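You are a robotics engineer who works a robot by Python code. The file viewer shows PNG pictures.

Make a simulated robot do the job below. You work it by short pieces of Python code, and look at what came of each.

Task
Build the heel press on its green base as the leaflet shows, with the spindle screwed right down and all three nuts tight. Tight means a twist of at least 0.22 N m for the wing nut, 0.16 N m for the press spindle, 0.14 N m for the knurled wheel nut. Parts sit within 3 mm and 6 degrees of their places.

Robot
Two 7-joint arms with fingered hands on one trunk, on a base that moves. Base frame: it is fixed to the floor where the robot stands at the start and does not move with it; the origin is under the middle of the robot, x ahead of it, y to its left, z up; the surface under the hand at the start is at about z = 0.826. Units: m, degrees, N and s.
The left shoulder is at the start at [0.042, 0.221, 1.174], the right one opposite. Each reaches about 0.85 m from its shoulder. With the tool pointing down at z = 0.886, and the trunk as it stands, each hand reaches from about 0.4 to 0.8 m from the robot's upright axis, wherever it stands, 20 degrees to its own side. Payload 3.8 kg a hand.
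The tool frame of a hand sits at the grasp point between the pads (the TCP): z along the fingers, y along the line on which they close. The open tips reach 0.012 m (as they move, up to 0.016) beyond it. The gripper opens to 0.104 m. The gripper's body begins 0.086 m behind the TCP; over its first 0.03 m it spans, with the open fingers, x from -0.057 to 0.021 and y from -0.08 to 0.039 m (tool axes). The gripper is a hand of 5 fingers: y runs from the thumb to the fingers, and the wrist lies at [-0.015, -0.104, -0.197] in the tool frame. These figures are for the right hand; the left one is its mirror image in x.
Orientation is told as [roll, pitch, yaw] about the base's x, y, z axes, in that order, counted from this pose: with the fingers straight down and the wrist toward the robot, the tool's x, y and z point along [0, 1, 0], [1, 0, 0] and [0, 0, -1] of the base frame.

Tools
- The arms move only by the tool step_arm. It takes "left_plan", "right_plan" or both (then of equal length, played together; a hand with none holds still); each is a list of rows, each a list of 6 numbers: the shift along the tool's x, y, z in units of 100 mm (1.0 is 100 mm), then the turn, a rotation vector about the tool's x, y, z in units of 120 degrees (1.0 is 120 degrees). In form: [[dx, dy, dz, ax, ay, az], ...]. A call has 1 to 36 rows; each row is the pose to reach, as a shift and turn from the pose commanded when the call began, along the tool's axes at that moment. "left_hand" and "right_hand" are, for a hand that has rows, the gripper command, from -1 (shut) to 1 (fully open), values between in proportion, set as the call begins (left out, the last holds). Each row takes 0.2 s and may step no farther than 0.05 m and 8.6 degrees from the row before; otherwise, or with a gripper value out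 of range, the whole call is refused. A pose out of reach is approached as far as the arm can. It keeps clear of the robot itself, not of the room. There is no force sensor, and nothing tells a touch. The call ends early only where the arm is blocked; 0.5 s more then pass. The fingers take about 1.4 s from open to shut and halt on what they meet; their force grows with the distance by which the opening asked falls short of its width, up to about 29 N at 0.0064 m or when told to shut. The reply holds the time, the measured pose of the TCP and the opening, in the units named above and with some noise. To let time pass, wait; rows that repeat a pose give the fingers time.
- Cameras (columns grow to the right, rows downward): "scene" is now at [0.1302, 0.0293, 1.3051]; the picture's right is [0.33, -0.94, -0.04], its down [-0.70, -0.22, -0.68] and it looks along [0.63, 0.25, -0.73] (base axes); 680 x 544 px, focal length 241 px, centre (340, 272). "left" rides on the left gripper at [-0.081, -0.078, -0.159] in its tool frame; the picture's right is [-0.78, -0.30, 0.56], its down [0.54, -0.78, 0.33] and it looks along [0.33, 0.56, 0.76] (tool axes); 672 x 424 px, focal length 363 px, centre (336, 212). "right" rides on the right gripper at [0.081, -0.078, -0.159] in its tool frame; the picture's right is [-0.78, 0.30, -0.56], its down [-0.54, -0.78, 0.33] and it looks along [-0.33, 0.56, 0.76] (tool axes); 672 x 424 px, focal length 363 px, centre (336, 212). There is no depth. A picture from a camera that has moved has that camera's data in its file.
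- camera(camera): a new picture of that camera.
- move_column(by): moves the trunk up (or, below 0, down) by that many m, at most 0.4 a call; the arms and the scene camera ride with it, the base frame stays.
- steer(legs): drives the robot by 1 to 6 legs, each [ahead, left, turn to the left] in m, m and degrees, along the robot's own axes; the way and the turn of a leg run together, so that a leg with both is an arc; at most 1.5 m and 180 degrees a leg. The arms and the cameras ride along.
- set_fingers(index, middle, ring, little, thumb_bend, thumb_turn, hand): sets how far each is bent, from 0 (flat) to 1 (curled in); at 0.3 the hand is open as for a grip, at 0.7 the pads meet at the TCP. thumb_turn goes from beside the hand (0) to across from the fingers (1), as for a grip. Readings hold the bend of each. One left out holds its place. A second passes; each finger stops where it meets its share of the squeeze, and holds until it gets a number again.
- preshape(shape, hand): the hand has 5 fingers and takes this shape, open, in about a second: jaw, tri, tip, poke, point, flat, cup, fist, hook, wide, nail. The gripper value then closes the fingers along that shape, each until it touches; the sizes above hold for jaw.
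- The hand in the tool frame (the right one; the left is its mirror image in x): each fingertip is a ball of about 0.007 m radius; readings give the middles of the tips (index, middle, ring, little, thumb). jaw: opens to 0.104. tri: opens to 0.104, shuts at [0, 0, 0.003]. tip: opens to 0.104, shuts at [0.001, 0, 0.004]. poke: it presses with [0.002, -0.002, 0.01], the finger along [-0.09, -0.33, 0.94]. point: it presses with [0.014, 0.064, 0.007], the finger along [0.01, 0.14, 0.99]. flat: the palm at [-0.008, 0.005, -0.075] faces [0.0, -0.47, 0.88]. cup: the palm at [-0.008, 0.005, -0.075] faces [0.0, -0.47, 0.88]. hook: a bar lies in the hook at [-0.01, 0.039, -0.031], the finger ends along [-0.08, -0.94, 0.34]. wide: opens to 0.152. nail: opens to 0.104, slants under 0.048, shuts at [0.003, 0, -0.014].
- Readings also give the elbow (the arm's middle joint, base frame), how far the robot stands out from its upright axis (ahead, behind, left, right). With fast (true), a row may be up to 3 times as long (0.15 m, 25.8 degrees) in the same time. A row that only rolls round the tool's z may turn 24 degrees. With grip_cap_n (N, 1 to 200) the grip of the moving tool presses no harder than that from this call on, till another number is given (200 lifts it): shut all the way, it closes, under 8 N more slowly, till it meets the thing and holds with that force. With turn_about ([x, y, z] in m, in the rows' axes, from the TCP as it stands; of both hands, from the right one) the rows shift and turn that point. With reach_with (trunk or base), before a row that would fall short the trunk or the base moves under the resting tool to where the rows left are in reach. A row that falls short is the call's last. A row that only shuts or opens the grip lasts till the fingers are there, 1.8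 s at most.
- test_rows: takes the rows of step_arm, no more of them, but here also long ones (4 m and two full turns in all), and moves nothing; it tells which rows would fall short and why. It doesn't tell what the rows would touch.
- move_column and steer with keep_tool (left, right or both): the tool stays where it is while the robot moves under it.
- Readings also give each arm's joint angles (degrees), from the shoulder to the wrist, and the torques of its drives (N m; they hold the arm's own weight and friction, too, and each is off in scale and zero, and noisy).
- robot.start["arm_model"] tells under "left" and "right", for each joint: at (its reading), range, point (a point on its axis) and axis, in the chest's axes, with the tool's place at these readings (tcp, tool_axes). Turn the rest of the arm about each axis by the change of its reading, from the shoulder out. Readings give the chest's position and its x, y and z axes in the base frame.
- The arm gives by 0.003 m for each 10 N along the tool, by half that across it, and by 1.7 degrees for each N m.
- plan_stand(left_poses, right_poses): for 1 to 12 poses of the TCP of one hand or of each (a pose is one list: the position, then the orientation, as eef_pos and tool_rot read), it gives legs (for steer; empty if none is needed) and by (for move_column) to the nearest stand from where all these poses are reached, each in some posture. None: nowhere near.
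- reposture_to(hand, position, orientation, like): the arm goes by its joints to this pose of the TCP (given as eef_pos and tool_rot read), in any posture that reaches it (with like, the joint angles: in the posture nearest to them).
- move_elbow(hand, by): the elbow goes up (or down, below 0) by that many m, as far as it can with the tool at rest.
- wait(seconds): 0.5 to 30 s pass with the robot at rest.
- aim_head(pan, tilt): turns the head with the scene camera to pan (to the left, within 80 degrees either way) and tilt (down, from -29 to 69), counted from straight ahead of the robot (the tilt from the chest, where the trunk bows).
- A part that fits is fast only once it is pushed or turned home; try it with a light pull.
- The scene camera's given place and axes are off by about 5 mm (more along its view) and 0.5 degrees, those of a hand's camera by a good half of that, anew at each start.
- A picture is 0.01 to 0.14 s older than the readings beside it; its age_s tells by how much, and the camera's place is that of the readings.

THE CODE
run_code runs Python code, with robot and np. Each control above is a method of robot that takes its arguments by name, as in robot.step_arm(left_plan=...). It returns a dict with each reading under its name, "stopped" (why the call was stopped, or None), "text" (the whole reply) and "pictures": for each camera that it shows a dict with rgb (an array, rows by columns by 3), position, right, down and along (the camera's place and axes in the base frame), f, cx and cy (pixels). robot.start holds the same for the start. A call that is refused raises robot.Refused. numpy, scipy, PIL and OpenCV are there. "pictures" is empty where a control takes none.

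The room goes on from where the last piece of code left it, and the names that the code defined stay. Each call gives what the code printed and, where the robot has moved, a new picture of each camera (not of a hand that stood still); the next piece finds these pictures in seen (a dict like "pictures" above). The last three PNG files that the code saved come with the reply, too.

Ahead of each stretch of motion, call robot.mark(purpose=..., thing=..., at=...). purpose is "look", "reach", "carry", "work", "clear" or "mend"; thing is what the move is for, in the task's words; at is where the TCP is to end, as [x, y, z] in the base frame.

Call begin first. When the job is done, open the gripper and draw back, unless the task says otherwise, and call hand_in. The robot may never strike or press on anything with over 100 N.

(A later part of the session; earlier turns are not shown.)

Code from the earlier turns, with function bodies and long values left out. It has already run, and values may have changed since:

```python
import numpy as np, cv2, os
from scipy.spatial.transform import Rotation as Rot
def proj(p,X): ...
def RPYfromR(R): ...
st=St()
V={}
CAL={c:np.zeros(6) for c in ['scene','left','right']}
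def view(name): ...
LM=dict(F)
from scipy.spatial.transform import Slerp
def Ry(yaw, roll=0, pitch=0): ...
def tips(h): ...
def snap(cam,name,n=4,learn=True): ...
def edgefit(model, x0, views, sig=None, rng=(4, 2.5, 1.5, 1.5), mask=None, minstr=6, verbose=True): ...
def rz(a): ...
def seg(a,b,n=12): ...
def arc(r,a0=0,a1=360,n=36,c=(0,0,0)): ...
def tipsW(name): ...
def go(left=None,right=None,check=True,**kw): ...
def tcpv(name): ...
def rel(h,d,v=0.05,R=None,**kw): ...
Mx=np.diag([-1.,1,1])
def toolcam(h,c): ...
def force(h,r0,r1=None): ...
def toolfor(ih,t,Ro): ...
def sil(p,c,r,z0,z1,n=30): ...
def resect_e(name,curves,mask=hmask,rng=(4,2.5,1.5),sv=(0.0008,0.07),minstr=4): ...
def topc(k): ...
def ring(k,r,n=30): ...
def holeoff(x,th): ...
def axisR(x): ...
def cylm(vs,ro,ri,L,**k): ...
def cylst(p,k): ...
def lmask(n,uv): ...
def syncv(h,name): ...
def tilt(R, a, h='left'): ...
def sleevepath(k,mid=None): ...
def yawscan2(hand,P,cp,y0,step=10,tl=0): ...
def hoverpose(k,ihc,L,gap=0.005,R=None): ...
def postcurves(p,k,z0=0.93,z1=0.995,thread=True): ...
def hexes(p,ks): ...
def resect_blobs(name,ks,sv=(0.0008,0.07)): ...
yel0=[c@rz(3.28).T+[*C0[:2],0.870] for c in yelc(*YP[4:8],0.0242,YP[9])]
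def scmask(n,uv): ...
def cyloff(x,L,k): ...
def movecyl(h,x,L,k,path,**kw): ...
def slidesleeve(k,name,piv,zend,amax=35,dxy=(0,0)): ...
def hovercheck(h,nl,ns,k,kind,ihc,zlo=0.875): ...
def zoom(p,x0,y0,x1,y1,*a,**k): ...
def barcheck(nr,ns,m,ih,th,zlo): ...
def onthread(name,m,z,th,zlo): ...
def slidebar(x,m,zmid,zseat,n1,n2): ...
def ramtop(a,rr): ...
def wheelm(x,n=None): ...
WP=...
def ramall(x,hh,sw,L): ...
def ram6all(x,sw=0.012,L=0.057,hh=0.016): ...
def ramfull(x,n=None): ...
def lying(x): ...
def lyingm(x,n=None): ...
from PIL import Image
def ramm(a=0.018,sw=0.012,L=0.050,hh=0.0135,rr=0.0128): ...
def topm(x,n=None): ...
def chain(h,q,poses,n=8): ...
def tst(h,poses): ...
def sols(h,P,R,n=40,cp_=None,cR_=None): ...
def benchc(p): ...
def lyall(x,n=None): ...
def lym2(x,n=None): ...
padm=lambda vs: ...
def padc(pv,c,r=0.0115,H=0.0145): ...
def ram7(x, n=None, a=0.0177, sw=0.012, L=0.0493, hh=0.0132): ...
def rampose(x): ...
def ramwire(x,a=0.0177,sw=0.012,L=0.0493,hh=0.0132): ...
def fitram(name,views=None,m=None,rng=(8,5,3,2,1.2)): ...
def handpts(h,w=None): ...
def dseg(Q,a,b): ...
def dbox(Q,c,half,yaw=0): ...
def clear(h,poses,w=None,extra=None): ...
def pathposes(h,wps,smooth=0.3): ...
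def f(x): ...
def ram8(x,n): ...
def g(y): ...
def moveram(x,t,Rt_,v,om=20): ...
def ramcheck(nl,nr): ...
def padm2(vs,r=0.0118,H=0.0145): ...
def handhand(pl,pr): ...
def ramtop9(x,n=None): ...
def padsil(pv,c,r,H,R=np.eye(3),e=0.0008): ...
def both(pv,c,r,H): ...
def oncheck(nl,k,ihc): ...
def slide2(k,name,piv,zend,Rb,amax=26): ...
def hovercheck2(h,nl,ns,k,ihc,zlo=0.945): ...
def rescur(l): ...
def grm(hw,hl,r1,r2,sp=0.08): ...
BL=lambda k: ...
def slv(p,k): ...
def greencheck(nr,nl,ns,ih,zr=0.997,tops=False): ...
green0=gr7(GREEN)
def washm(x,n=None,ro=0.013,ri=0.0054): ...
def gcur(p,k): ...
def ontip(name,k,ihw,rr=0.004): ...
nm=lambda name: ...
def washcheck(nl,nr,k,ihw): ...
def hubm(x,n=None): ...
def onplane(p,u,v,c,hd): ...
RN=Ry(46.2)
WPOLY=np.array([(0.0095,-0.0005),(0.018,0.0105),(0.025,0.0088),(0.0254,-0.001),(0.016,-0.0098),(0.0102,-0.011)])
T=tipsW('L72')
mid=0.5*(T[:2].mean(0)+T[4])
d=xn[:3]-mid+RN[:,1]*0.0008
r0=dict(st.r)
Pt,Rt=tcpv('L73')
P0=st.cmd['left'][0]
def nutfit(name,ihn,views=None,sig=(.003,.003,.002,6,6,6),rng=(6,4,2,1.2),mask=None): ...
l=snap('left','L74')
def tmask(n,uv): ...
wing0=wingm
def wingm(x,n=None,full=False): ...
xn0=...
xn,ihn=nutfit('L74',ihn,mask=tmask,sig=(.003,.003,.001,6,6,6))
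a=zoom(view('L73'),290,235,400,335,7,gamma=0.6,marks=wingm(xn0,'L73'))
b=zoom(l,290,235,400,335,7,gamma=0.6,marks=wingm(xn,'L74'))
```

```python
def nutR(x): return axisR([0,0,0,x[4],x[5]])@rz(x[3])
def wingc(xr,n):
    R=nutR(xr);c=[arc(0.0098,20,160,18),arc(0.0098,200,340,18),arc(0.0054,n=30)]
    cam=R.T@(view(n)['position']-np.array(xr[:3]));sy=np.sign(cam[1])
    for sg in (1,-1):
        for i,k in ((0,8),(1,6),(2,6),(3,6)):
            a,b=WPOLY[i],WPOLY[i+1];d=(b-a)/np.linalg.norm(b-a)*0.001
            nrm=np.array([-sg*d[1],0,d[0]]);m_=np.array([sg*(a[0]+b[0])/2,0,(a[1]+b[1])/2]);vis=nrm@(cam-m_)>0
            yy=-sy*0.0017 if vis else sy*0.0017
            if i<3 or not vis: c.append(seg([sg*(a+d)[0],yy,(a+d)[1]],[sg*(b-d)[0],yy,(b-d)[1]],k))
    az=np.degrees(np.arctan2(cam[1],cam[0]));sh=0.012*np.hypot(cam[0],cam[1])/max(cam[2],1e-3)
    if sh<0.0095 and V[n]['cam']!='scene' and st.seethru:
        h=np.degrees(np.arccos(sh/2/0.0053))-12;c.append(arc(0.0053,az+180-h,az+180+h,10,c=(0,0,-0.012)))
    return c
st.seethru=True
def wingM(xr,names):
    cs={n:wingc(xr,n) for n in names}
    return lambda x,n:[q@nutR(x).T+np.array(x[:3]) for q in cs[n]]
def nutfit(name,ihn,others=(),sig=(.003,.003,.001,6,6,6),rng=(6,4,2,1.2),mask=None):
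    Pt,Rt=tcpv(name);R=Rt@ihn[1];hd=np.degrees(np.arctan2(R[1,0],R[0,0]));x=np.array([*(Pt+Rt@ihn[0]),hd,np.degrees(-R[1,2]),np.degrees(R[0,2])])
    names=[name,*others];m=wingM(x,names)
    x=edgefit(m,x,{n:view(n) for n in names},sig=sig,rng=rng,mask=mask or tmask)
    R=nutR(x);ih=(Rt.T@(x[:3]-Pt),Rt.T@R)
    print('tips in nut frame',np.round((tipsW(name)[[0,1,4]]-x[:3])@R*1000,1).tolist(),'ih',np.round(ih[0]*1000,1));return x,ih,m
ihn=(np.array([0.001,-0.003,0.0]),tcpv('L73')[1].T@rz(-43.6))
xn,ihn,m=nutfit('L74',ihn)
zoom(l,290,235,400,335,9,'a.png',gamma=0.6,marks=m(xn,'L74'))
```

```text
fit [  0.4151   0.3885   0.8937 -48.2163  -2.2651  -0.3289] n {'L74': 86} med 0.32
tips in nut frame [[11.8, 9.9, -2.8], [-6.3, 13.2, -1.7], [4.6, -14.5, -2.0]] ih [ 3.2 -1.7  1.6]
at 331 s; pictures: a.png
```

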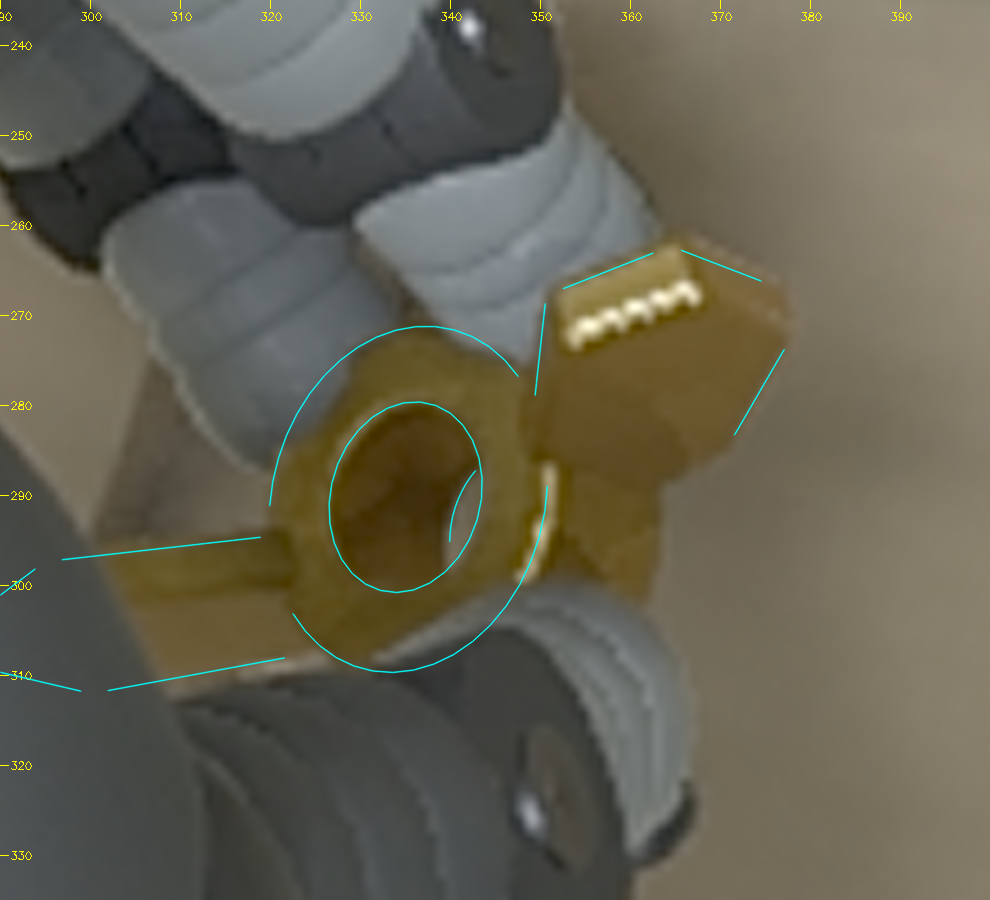

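```python
Ro=rz(-48.2+14);Ph,Rh=toolfor(ihn,LM['postL']+[0,0,0.012+0.005],Ro);Rh=Slerp([0,1],Rot.from_matrix([Rh,Ry(60.2)]))(0.4).as_matrix();Ph=LM['postL']+[0,0,0.017]-Rh@ihn[0];print(Ph,RPYfromR(Rh))
wl=[([0.43,0.375,1.0],None,0.15),([0.46,0.335,1.06],Rh,0.15),(Ph+[-0.008,0.012,0.012],None,0.12),(Ph,None,0.04)]
pl=pathposes('left',wl);clear('left',pl);handhand(pl,[st.cmd['right']]*len(pl))
r=go(left=wl);tips('left')
WASH={k:np.array([*LM[k][:2],1.0093]) for k in ('postL','postR')}
def nutcheck(nl,nr,k,ihn,ns=None,zoomr=9):
    l=snap('left',nl);p=snap('right',nr);Pt,Rt=tcpv(nl);c=Pt+Rt@ihn[0];o='postR' if k=='postL' else 'postL'
    def occ(n,uv): 
        v=view(n);u=proj(v,c);rr=0.03*v['f']/((c-v['position'])@v['along'])
        return lmask(n,uv)&(np.linalg.norm(uv-u,axis=1)>rr*0.6)
    l=resect_e(nl,[green0[i] for i in (0,1,2,3,6,7)]+yel0[:8]+[arc(0.013,c=WASH[k])],mask=occ,sv=(0.003,0.25),rng=(6,4,2.5,1.5))
    p=resect_e(nr,[green0[i] for i in (0,1,3,6,7)]+yel0[:8]+wheelm(WP)+sil(p,LM[k],0.0049,1.011,1.024,10)*2,mask=lmask,sv=(0.003,0.4),rng=(5,3,2,1.5))
    st.Ptrue['left']=tcpv(nl)[0]
    x,ih,m=nutfit(nl,ihn)
    print('bottom-post',np.round((x[:3]+nutR(x)@[0,0,-0.012]-LM[k])*1000,1))
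    u=proj(p,LM[k]).astype(int);R=nutR(x)
    wire=[arc(0.01,c=(0,0,z))@R.T+x[:3] for z in (0,-0.012)]+[np.array([[sg*a,0,b] for a,b in WPOLY])@R.T+x[:3] for sg in (1,-1)]
    a=zoom(l,280,230,420,350,6,gamma=0.6,marks=m(x,nl)+[topc(k),arc(0.013,c=WASH[k])]);b=zoom(p,u[0]-40,max(u[1]-50,0),u[0]+40,max(u[1]-50,0)+80,9,gamma=0.7,marks=wire+[topc(k)]+sil(p,LM[k],0.0049,1.011,1.028,10))
    Image.fromarray(np.hstack([a,b])).save('a.png');return x,ih
xn,ih2=nutcheck('L75','R51','postL',ihn)
```

```text
[0.51245029 0.2732006  1.0491643 ] [ 1.11521152 -0.84242344 60.23604064]
left clear mm (row,pt) {'postL': (5, 12, 6), 'postR': (120, 12, 23), 'blue': (92, 2, 0), 'shelf': (166, 12, 0), 'leaflet': (163, 12, 0), 'green': (30, 12, 20), 'yellow': (105, 0, 0), 'base': (94, 0, 20)}
hand-hand [326. 321. 317. 312. 298. 281. 265. 246. 226. 210. 202. 196. 194.]
t=334.4 stopped=None
 left pos [0.5117 0.2747 1.05  ] rot [1.3, -0.9, 60.0] w 0.0103 err(mm) [-0.8  1.5  0.8] (deg) [ 0.1  0.1 -0.2]
   q [95.2, 42.9, -103.8, 111.9, 54.8, -96.1, 115.2] tq [13.95, -0.31, 8.07, -1.09, -0.72, -0.36, 0.07] elbow [0.2364, 0.4274, 1.3127]
 TEXT: ["left joints allow a turn about the tool's z of: [260.0, -70.0]"]
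left tri w 0.0103 bend [0.69, 0.67, 1.0, 1.0, 0.63, 1.0] tips [[-0.0094, 0.0072, 0.0043], [0.0095, 0.0116, 0.004], [0.0256, -0.0032, -0.0659], [0.0369, -0.0059, -0.0698], [-0.0014, -0.0163, 0.0032]]
resect L75 [-1.26  1.37  5.  ] [-0.13  0.2  -0.35]
resect R51 [-0.09  0.53  0.82] [0.15 0.21 0.16]
fit [  0.5069   0.2761   1.0437 -36.3271  -0.2037  -4.6748] n {'L75': 77} med 0.36
tips in nut frame [[15.6, 8.8, 0.6], [-3.6, 11.1, 2.6], [10.4, -15.4, 3.0]] ih [ 4.1 -1.2  2.5]
bottom-post [-0.9  2.7  1.2]
at 334 s; pictures: scene, left, a.png
```

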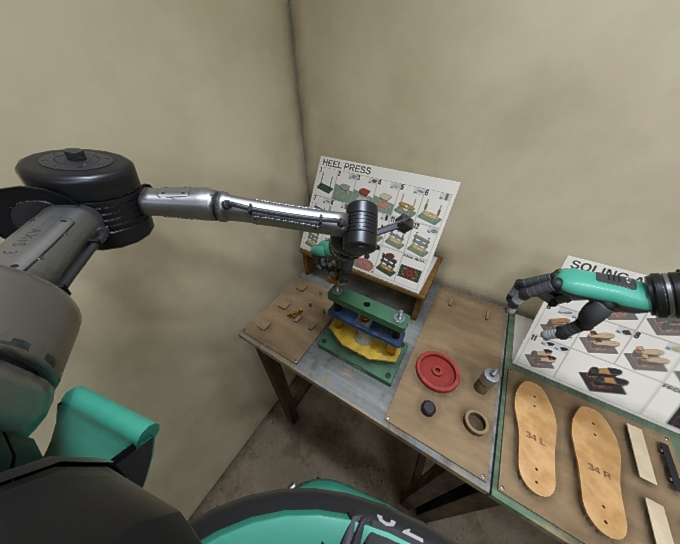

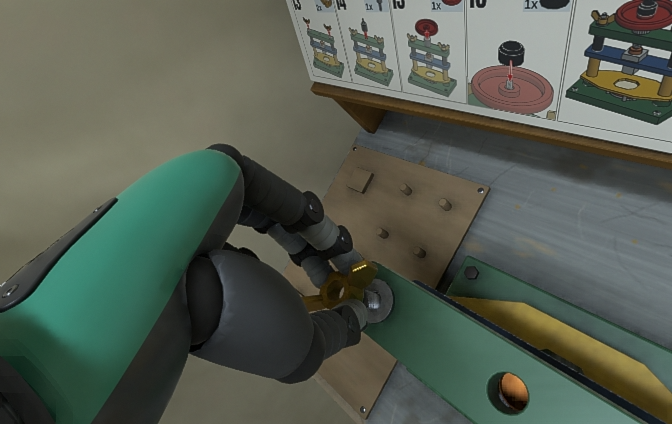

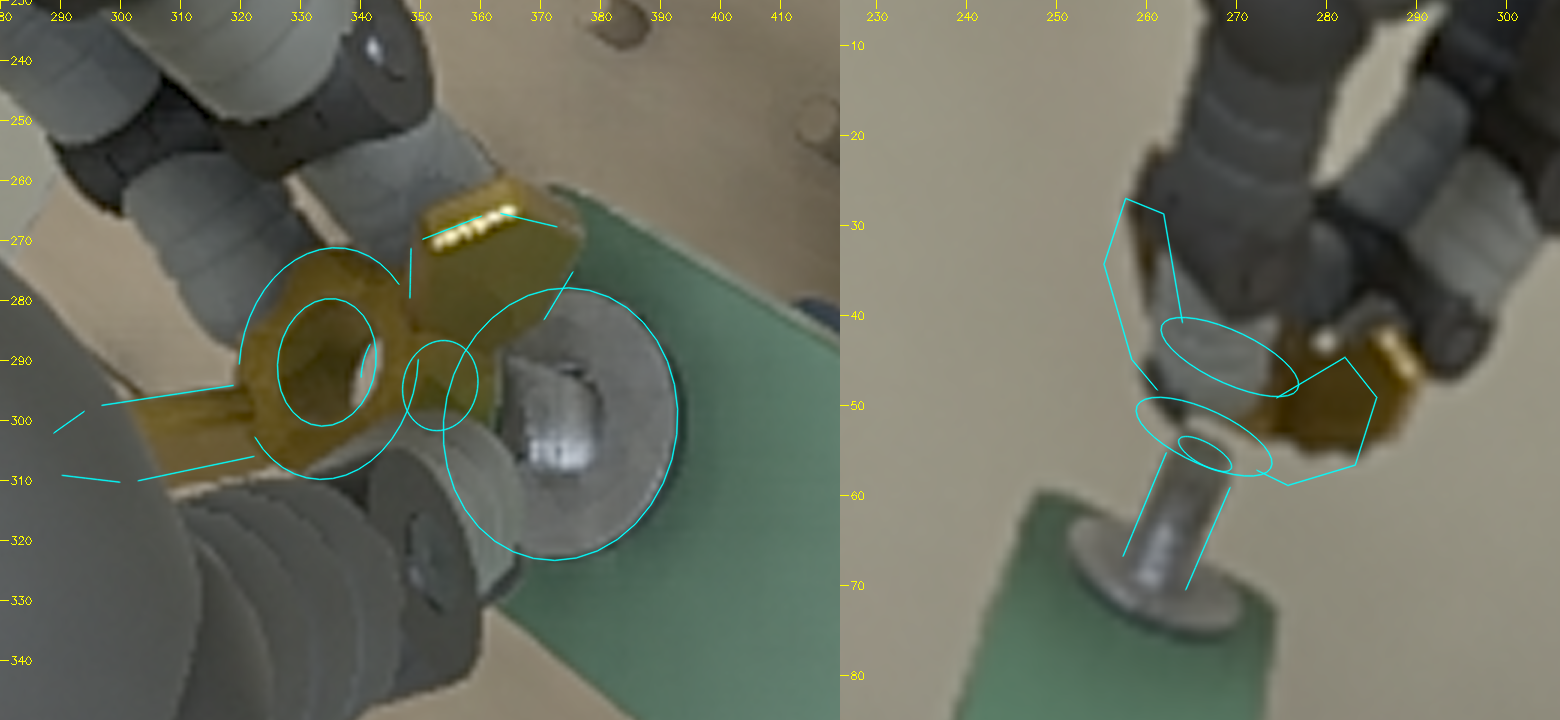

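```python
PEG={}
for k,nm_ in [('black1','L71'),('black2','L72')]: pass
vs={n:view(n) for n in ['R43','R45','R47']}
for k in ['black1','black2','brass1','brass2']:
    PEG[k]=edgefit(lambda y,n:[arc(y[3],c=y[:3],n=20)],[*LM[k][:2],0.838,0.0045],vs,sig=[.002,.002,.002,.001],rng=(3,2,1.2))
def hexc(k):
    return [arc(0.0075,c=LM[k],n=24)]
l=view('L75')
cur=[green0[i] for i in (0,1,6)]+yel0[:8]+[arc(0.013,c=WASH['postL'])]+sil(l,LM['postL'],0.0049,1.011,1.016,6)
c=xn[:3]
occ=lambda n,uv: lmask(n,uv)&(np.linalg.norm(uv-[345,285],axis=1)>27)&(uv[:,0]>367)
l=resect_e('L75',cur,mask=occ,sv=(0.0008,0.15),rng=(5,3,2,1.5))
zoom(l,300,150,672,424,3,'b.png',gamma=0.7,marks=cur+[arc(v[3],c=v[:3]) for v in PEG.values()]+[ring('scrL3',0.0035),ring('scrL2',0.0035),ring('boltFL',0.007)])
print(np.round(tcpv('L75')[0]-st.cmd['left'][0],4))
```

```text
fit [0.6085 0.3596 0.8412 0.0038] n {'R43': 20, 'R45': 20, 'R47': 20} med 0.07
fit [0.5486 0.356  0.841  0.0038] n {'R43': 19, 'R45': 20, 'R47': 20} med 0.07
fit [0.6062 0.4153 0.8393 0.0038] n {'R43': 20, 'R45': 20, 'R47': 20} med 0.07
fit [0.5464 0.4123 0.8378 0.0039] n {'R43': 20, 'R45': 20, 'R47': 11} med 0.06
resect L75 [-1.22  1.08  4.49] [-0.12  0.16 -0.25]
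[-0.0012  0.0017 -0.0025]
at 334 s; pictures: b.png
```

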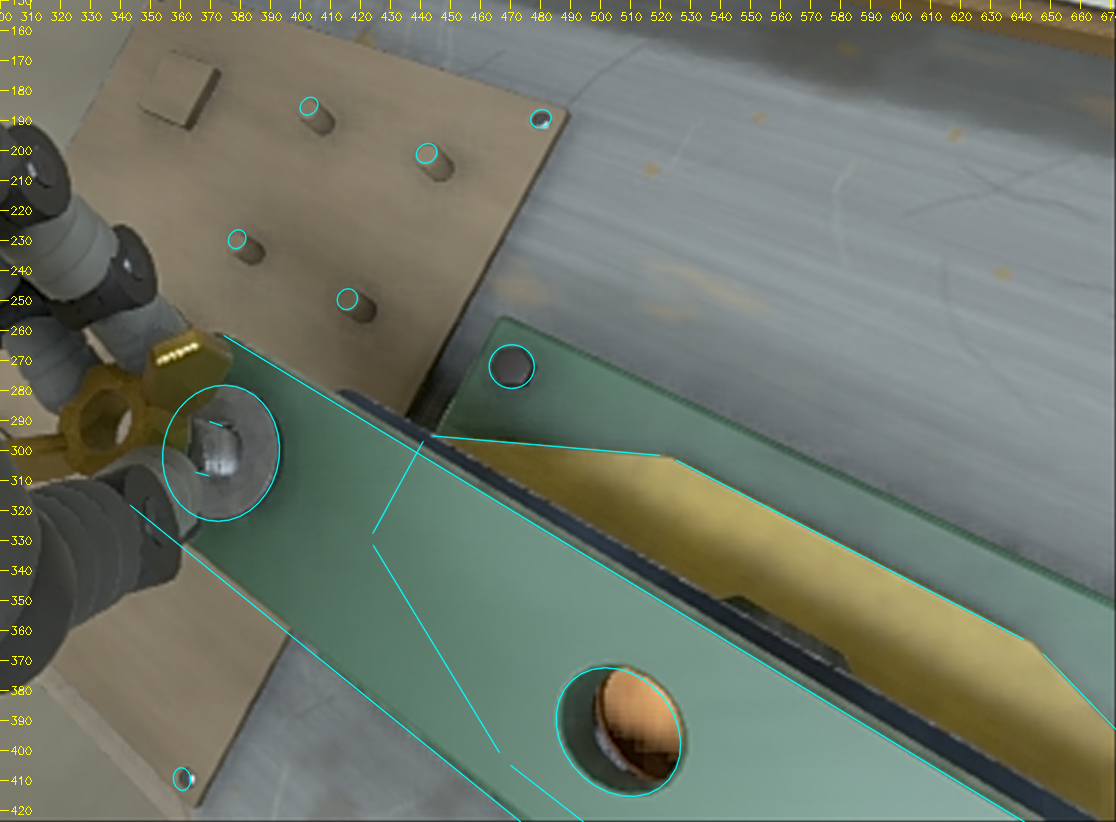

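```python
p=view('R51');Pt,Rt=tcpv('L75');st.Ptrue['left']=Pt
R=Rt@ihn[1];x0=np.array([*(Pt+Rt@np.array([0.0022,-0.0025,-0.001])),-35,0,0])
cl=wingc(x0,'L75')
def side(sg,idx,yy,k=6):
    out=[]
    for i in idx:
        a,b=WPOLY[i],WPOLY[i+1];d=(b-a)/np.linalg.norm(b-a)*0.001;out.append(seg([sg*(a+d)[0],yy,(a+d)[1]],[sg*(b-d)[0],yy,(b-d)[1]],k))
    return out
cr=side(1,[1],0.0017)+side(1,[2],0.0017)+side(1,[3],-0.0005)+side(1,[4],-0.0017,4)+side(-1,[2],-0.0017)
m=lambda x,n:[q@nutR(x).T+np.array(x[:3]) for q in (cl if n=='L75' else cr*2)]
xn=edgefit(m,x0,{'L75':l,'R51':p},sig=[.003,.003,.003,4,5,5],rng=(3,2,1.2),mask=lambda n,uv:tmask(n,uv) if n=='L75' else np.ones(len(uv),bool))
R=nutR(xn);ih2=(Rt.T@(xn[:3]-Pt),Rt.T@R);print(ih2[0],'bottom-post',np.round((xn[:3]+R@[0,0,-0.012]-LM['postL'])*1000,1))
wire=[arc(0.01,c=(0,0,z))@R.T+xn[:3] for z in (0,-0.012)]
a=zoom(l,280,230,420,350,6,gamma=0.6,marks=m(xn,'L75')+[topc('postL')]);b=zoom(p,245,10,305,70,12,gamma=0.6,marks=wire+m(xn,'R51')+[topc('postL')])
Image.fromarray(np.hstack([a,b])).save('a.png')
```

```text
fit [  0.5083   0.2722   1.0494 -36.4709   0.2629  -3.5037] n {'L75': 74, 'R51': 56} med 0.39
[ 0.00124374 -0.00380686 -0.00276735] bottom-post [ 0.2 -1.1  6.9]
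at 334 s; pictures: a.png
```

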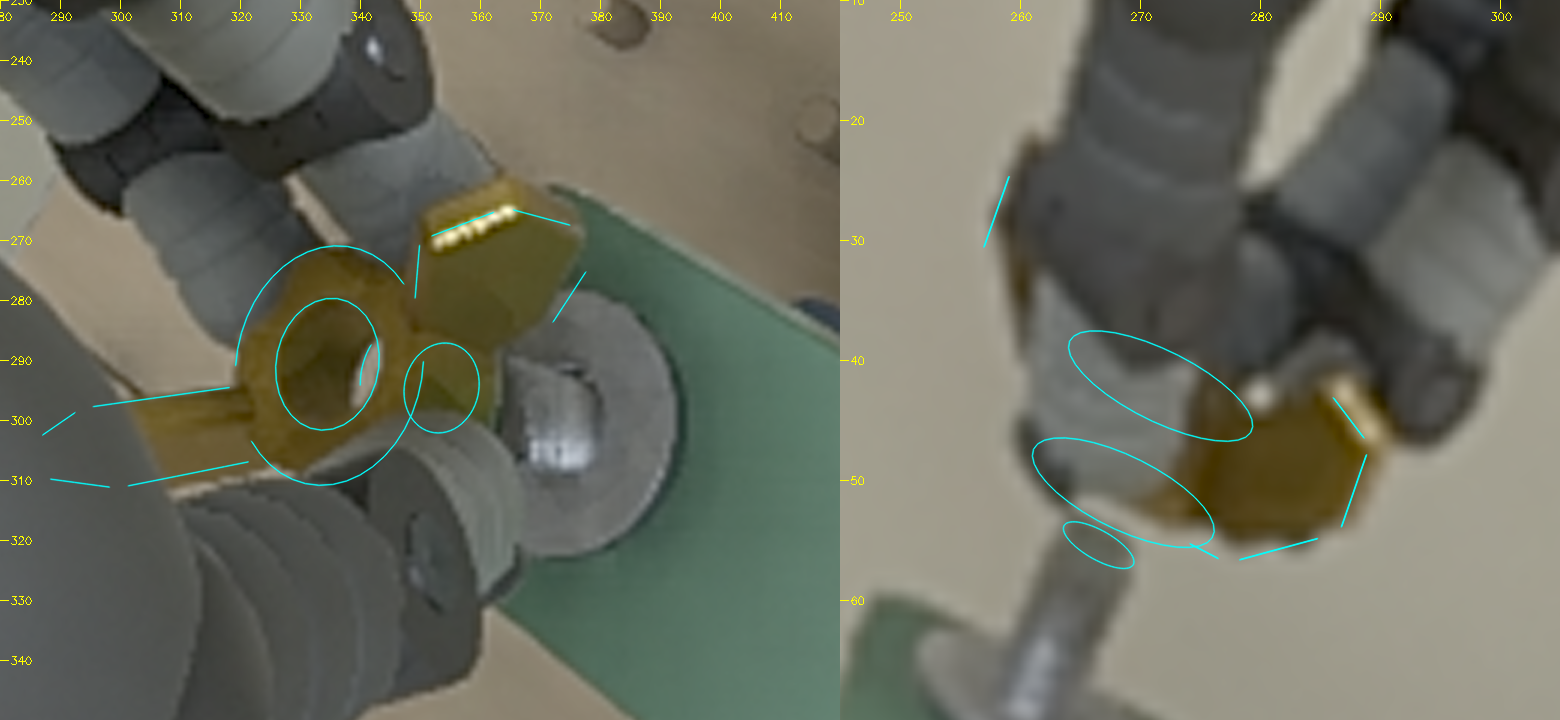

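```python
P0=st.cmd['left'][0];r0=dict(st.r)
r=go(left=[(P0+[-0.0004,0.0016,-0.004],None,0.015),(P0+[-0.0004,0.0016,-0.009],None,0.012)]);print(force('left',r0));tips('left')
l=snap('left','L76');p=snap('right','R52')
l=resect_e('L76',cur,mask=occ,sv=(0.0008,0.15),rng=(5,3,2,1.5))
p=resect_e('R52',[green0[i] for i in (0,1,3,6,7)]+yel0[:8]+wheelm(WP)+sil(p,LM['postL'],0.0049,1.011,1.024,10)*2,mask=lmask,sv=(0.003,0.4),rng=(5,3,2,1.5))
a=zoom(l,280,230,420,350,6,gamma=0.6,marks=[topc('postL'),arc(0.013,c=WASH['postL'])]);b=zoom(p,245,20,305,80,12,gamma=0.6,marks=[topc('postL')])
Image.fromarray(np.hstack([a,b])).save('a.png')
```

```text
t=335.8 stopped=None
 left pos [0.5129 0.276  1.0418] rot [1.2, -0.9, 59.8] w 0.0104 err(mm) [0.8 1.2 1.6] (deg) [ 0.1  0.  -0.4]
   q [94.4, 43.2, -104.3, 111.8, 53.8, -95.3, 115.5] tq [13.49, 0.65, 7.63, -0.82, -0.51, -0.48, -0.01] elbow [0.233, 0.4304, 1.3064]
 TEXT: ["left joints allow a turn about the tool's z of: [260.0, -70.0]"]
[ 1.1 -0.4  0.6]
left tri w 0.0104 bend [0.69, 0.67, 1.0, 1.0, 0.63, 1.0] tips [[-0.0094, 0.0072, 0.0043], [0.0095, 0.0116, 0.004], [0.0256, -0.0032, -0.0659], [0.0369, -0.0059, -0.0698], [-0.0014, -0.0163, 0.0032]]
resect L76 [-1.96  0.31  1.46] [-0.23 -0.09 -0.42]
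resect R52 [-2.03 -0.43  0.4 ] [0.26 0.25 0.1 ]
at 336 s; pictures: scene, left, a.png
```

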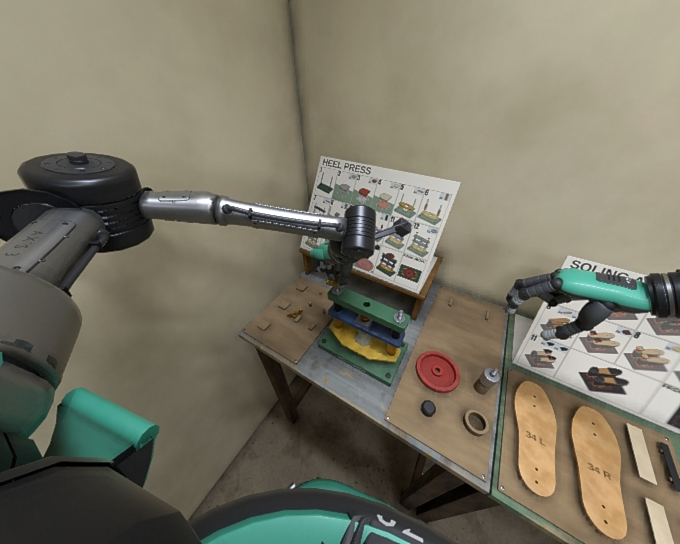

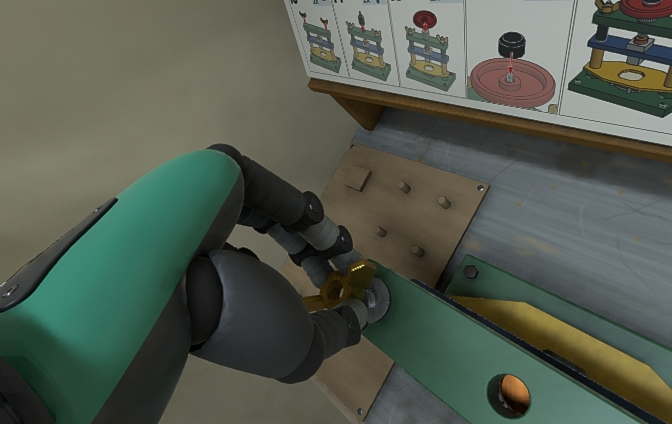

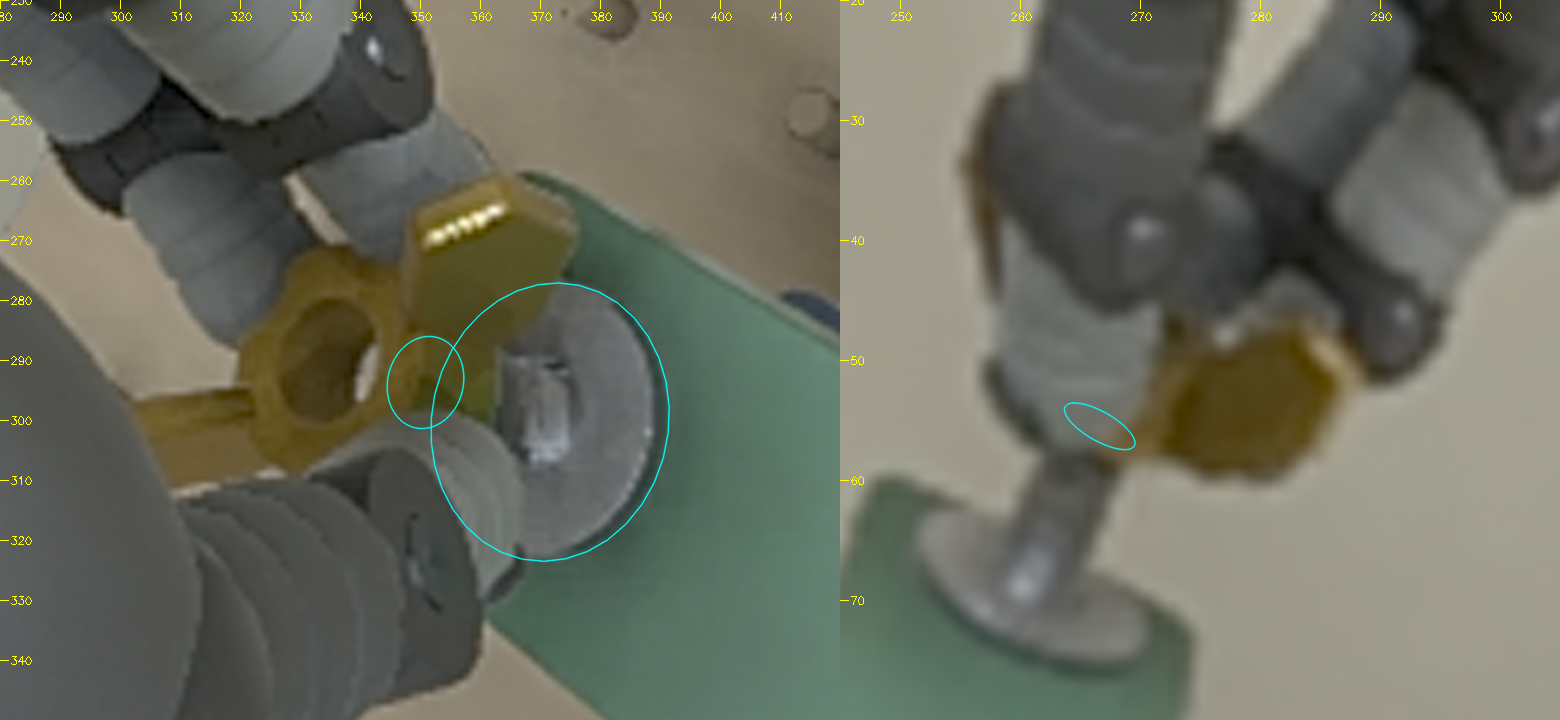

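```python
r=rel('left',[0,0,-0.003],0.01);print(force('left',r0));tips('left')
l=snap('left','L77');p=snap('right','R53')
a=zoom(l,280,230,420,350,6,gamma=0.6);b=zoom(p,245,20,305,80,12,gamma=0.6)
Image.fromarray(np.hstack([a,b])).save('a.png');print(np.round(tcpv('L77')[0]-st.cmd['left'][0],4),np.round(tcpv('L76')[0],4))
```

```text
t=336.7 stopped=None
 left pos [0.5128 0.2752 1.038 ] rot [1.3, -0.9, 60.1] w 0.0085 err(mm) [0.7 0.4 0.8] (deg) [ 0.1  0.1 -0.1]
   q [93.9, 43.0, -104.4, 111.7, 53.5, -95.1, 115.8] tq [13.39, 0.44, 7.51, -0.43, -0.59, -0.6, 0.07] elbow [0.2367, 0.4281, 1.3044]
 TEXT: ["left joints allow a turn about the tool's z of: [260.0, -70.0]"]
[ 1.2 -0.4  0.2]
left tri w 0.0085 bend [0.69, 0.67, 1.0, 1.0, 0.64, 1.0] tips [[-0.0094, 0.0072, 0.0043], [0.0095, 0.0116, 0.004], [0.0256, -0.0032, -0.0659], [0.0369, -0.0059, -0.0698], [-0.0002, -0.0162, 0.0033]]
[-0.0013 -0.0005  0.0008] [0.5107 0.2765 1.0415]
at 337 s; pictures: scene, left, a.png
```

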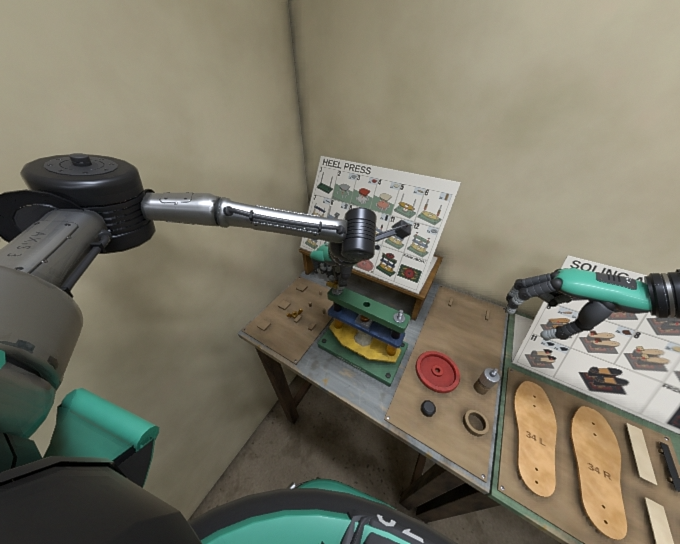

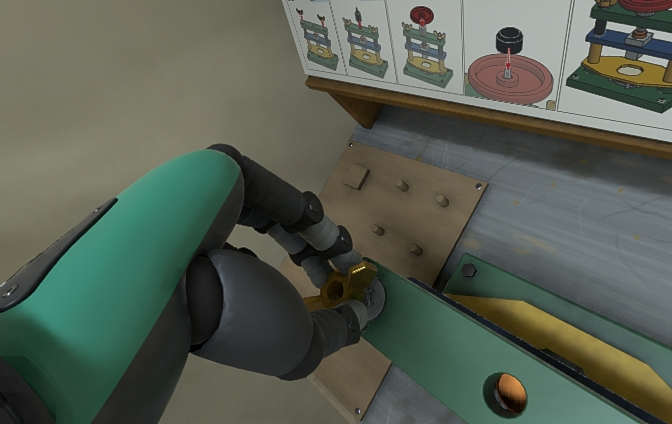

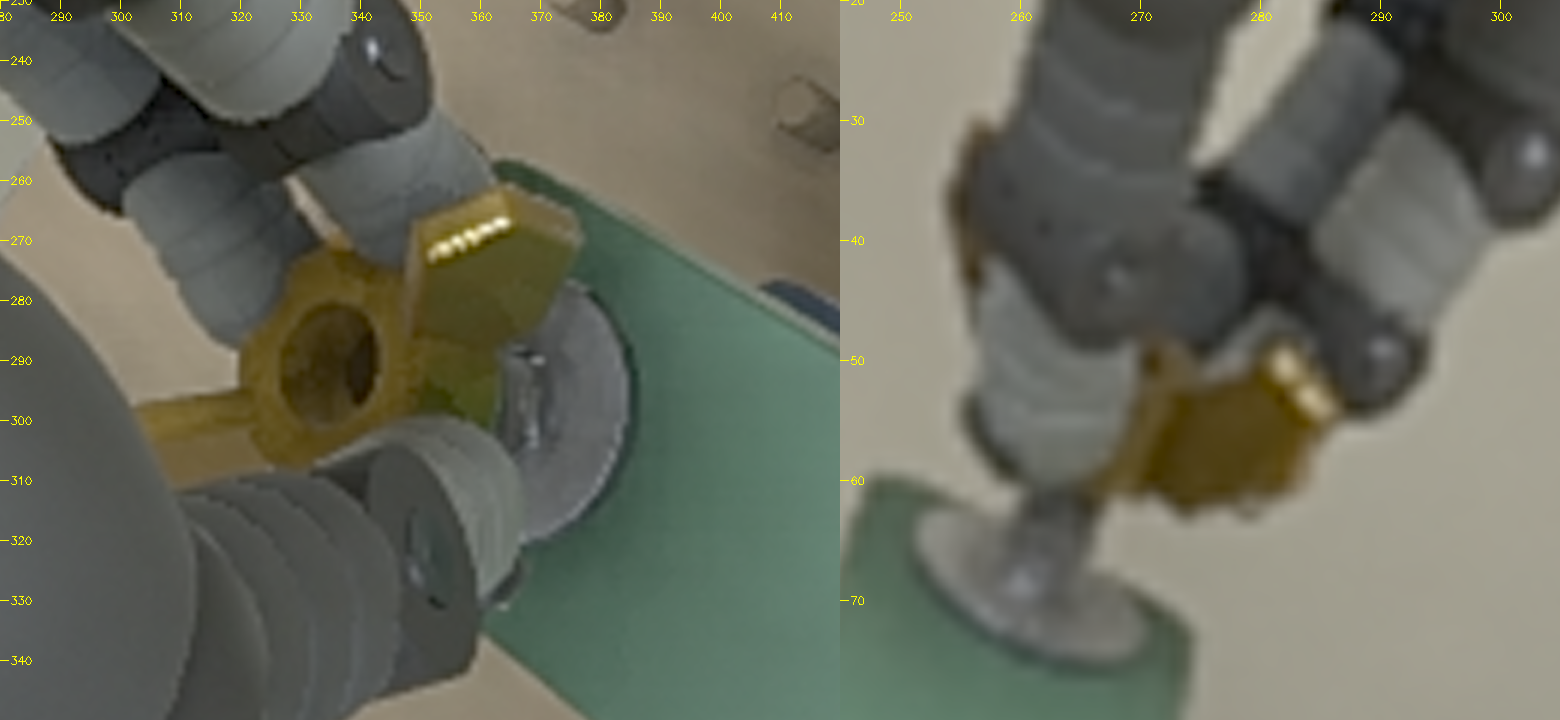

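```python
r=rel('left',[0,0,-0.0025],0.01);print(force('left',r0));tips('left')
l=snap('left','L78');p=snap('right','R54')
a=zoom(l,280,230,420,350,6,gamma=0.6);b=zoom(p,245,20,305,80,12,gamma=0.6)
Image.fromarray(np.hstack([a,b])).save('a.png');print(np.round(tcpv('L78')[0]-st.cmd['left'][0],4))
```

```text
t=337.8 stopped=None
 left pos [0.5107 0.2753 1.035 ] rot [1.3, -0.9, 60.1] w 0.0093 err(mm) [-1.4  0.5  0.3] (deg) [ 0.1  0.1 -0.1]
   q [93.6, 42.9, -104.5, 111.5, 53.2, -95.0, 115.9] tq [14.01, 0.53, 7.48, -0.41, -0.62, -0.61, 0.04] elbow [0.233, 0.428, 1.307]
 TEXT: ["left joints allow a turn about the tool's z of: [260.0, -70.0]"]
[ 1.4 -0.4 -0.6]
left tri w 0.0093 bend [0.69, 0.67, 1.0, 1.0, 0.64, 1.0] tips [[-0.0094, 0.0072, 0.0043], [0.0078, 0.0106, 0.0041], [0.0256, -0.0032, -0.0659], [0.0369, -0.0059, -0.0698], [-0.0002, -0.0162, 0.0033]]
[ 0.0003  0.0001 -0.0002]
at 338 s; pictures: scene, a.png
```

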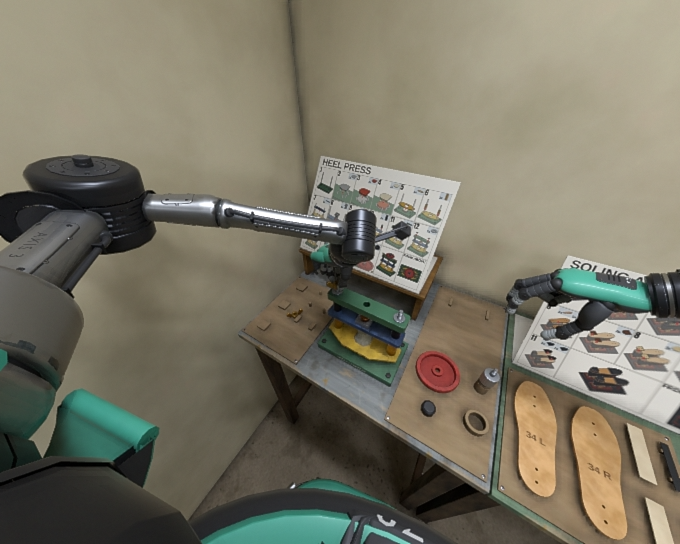

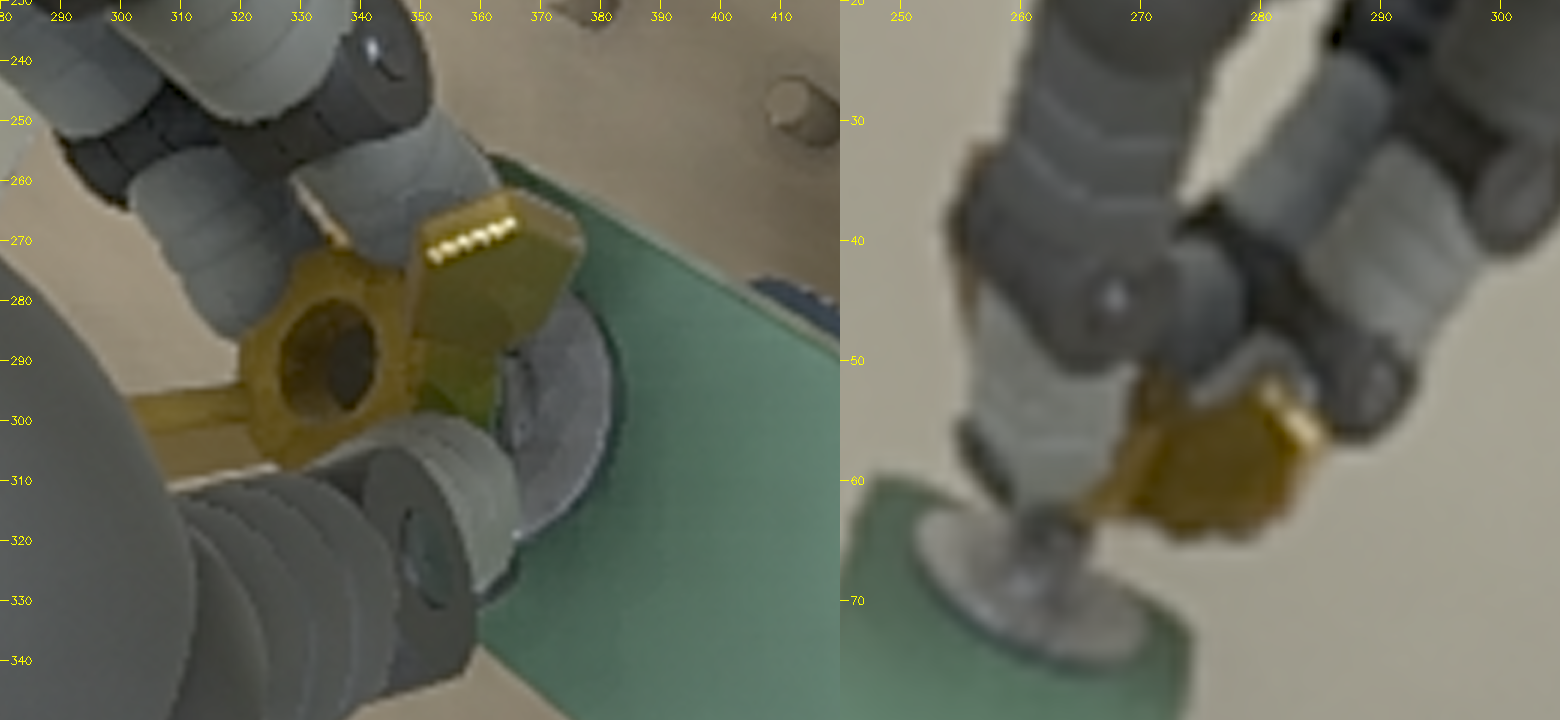

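```python
for i in range(3):
    r=rel('left',[0,0,-0.003],0.012,quiet=True);F=force('left',r0);print(st.r['t'],F,np.round((np.array(st.r['left_eef_pos'])-st.cmd['left'][0])*1000,1),st.r['left_eef_pos'])
    if F[2]>1.8: break
tips('left')
l=snap('left','L79');p=snap('right','R55')
a=zoom(l,280,230,420,350,6,gamma=0.6);b=zoom(p,245,20,305,80,12,gamma=0.6)
Image.fromarray(np.hstack([a,b])).save('a.png');print(np.round(tcpv('L79')[0]-st.cmd['left'][0],4))
```

```text
338.9 [ 1.7 -0.  -1.8] [-0.7  0.2  0.5] [0.5114, 0.275, 1.0322]
340.0 [ 2.  -1.5  0.2] [-0.1  0.5  0.3] [0.512, 0.2753, 1.029]
340.8 [ 3.7 -1.1  0.3] [-1.4 -0.2  1.3] [0.5107, 0.2746, 1.027]
left tri w 0.0099 bend [0.69, 0.67, 1.0, 1.0, 0.63, 1.0] tips [[-0.0094, 0.0072, 0.0043], [0.0086, 0.011, 0.0042], [0.0256, -0.0032, -0.0659], [0.0369, -0.0059, -0.0698], [-0.0002, -0.0162, 0.0033]]
[ 0.0011 -0.0001  0.002 ]
at 341 s; pictures: scene, left, a.png
```

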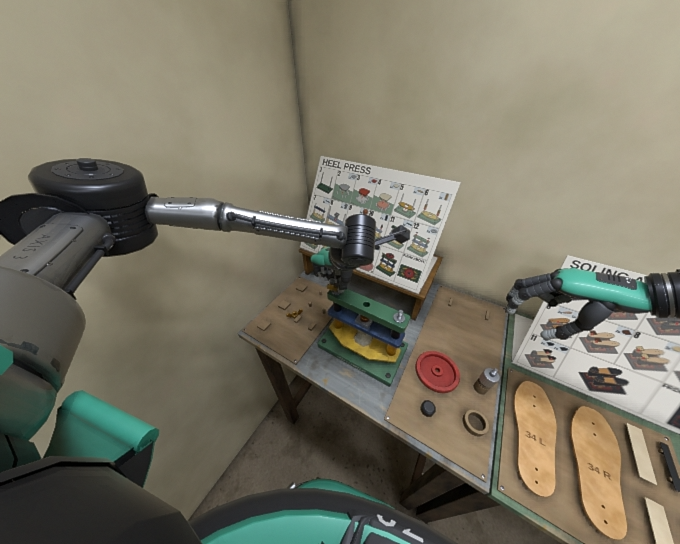

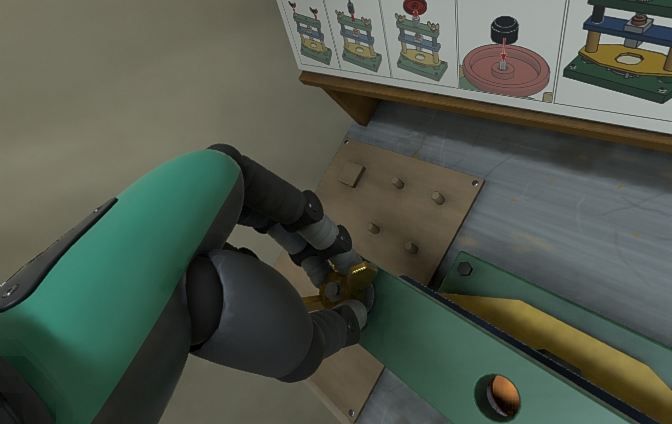

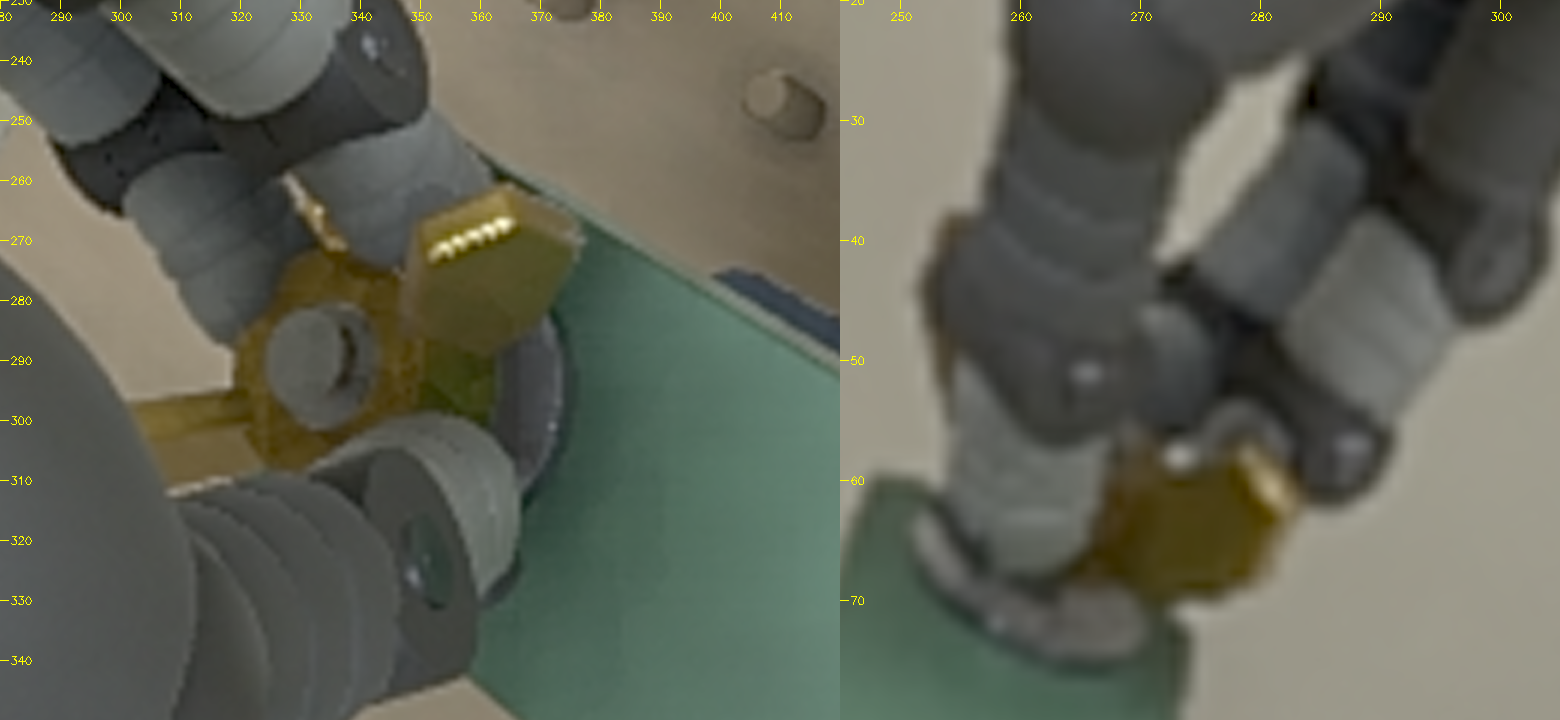

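```python
r=rel('left',[0,0,-0.002],0.012);F=force('left',r0);print(F);tips('left')
l=snap('left','L80');p=snap('right','R56')
a=zoom(l,280,230,420,350,6,gamma=0.6);b=zoom(p,245,20,305,80,12,gamma=0.6)
Image.fromarray(np.hstack([a,b])).save('a.png');print(np.round(tcpv('L80')[0]-st.cmd['left'][0],4))
```

```text
t=341.5 stopped=None
 left pos [0.5108 0.2746 1.0266] rot [1.2, -1.0, 60.0] w 0.0099 err(mm) [-1.3 -0.2  2.9] (deg) [ 0.2 -0.  -0.2]
   q [92.6, 42.6, -104.9, 110.9, 52.2, -94.3, 116.3] tq [11.93, 0.94, 6.03, -1.02, -0.12, -0.7, -0.1] elbow [0.2396, 0.426, 1.2999]
 TEXT: ["left joints allow a turn about the tool's z of: [260.0, -70.0]"]
[ 2.3 -1.5  3.6]
left tri w 0.0099 bend [0.69, 0.67, 1.0, 1.0, 0.63, 1.0] tips [[-0.0094, 0.0072, 0.0043], [0.0086, 0.011, 0.0042], [0.0256, -0.0032, -0.0659], [0.0369, -0.0059, -0.0698], [-0.0002, -0.0162, 0.0033]]
[ 0.0012 -0.0001  0.0037]
at 342 s; pictures: scene, a.png
```

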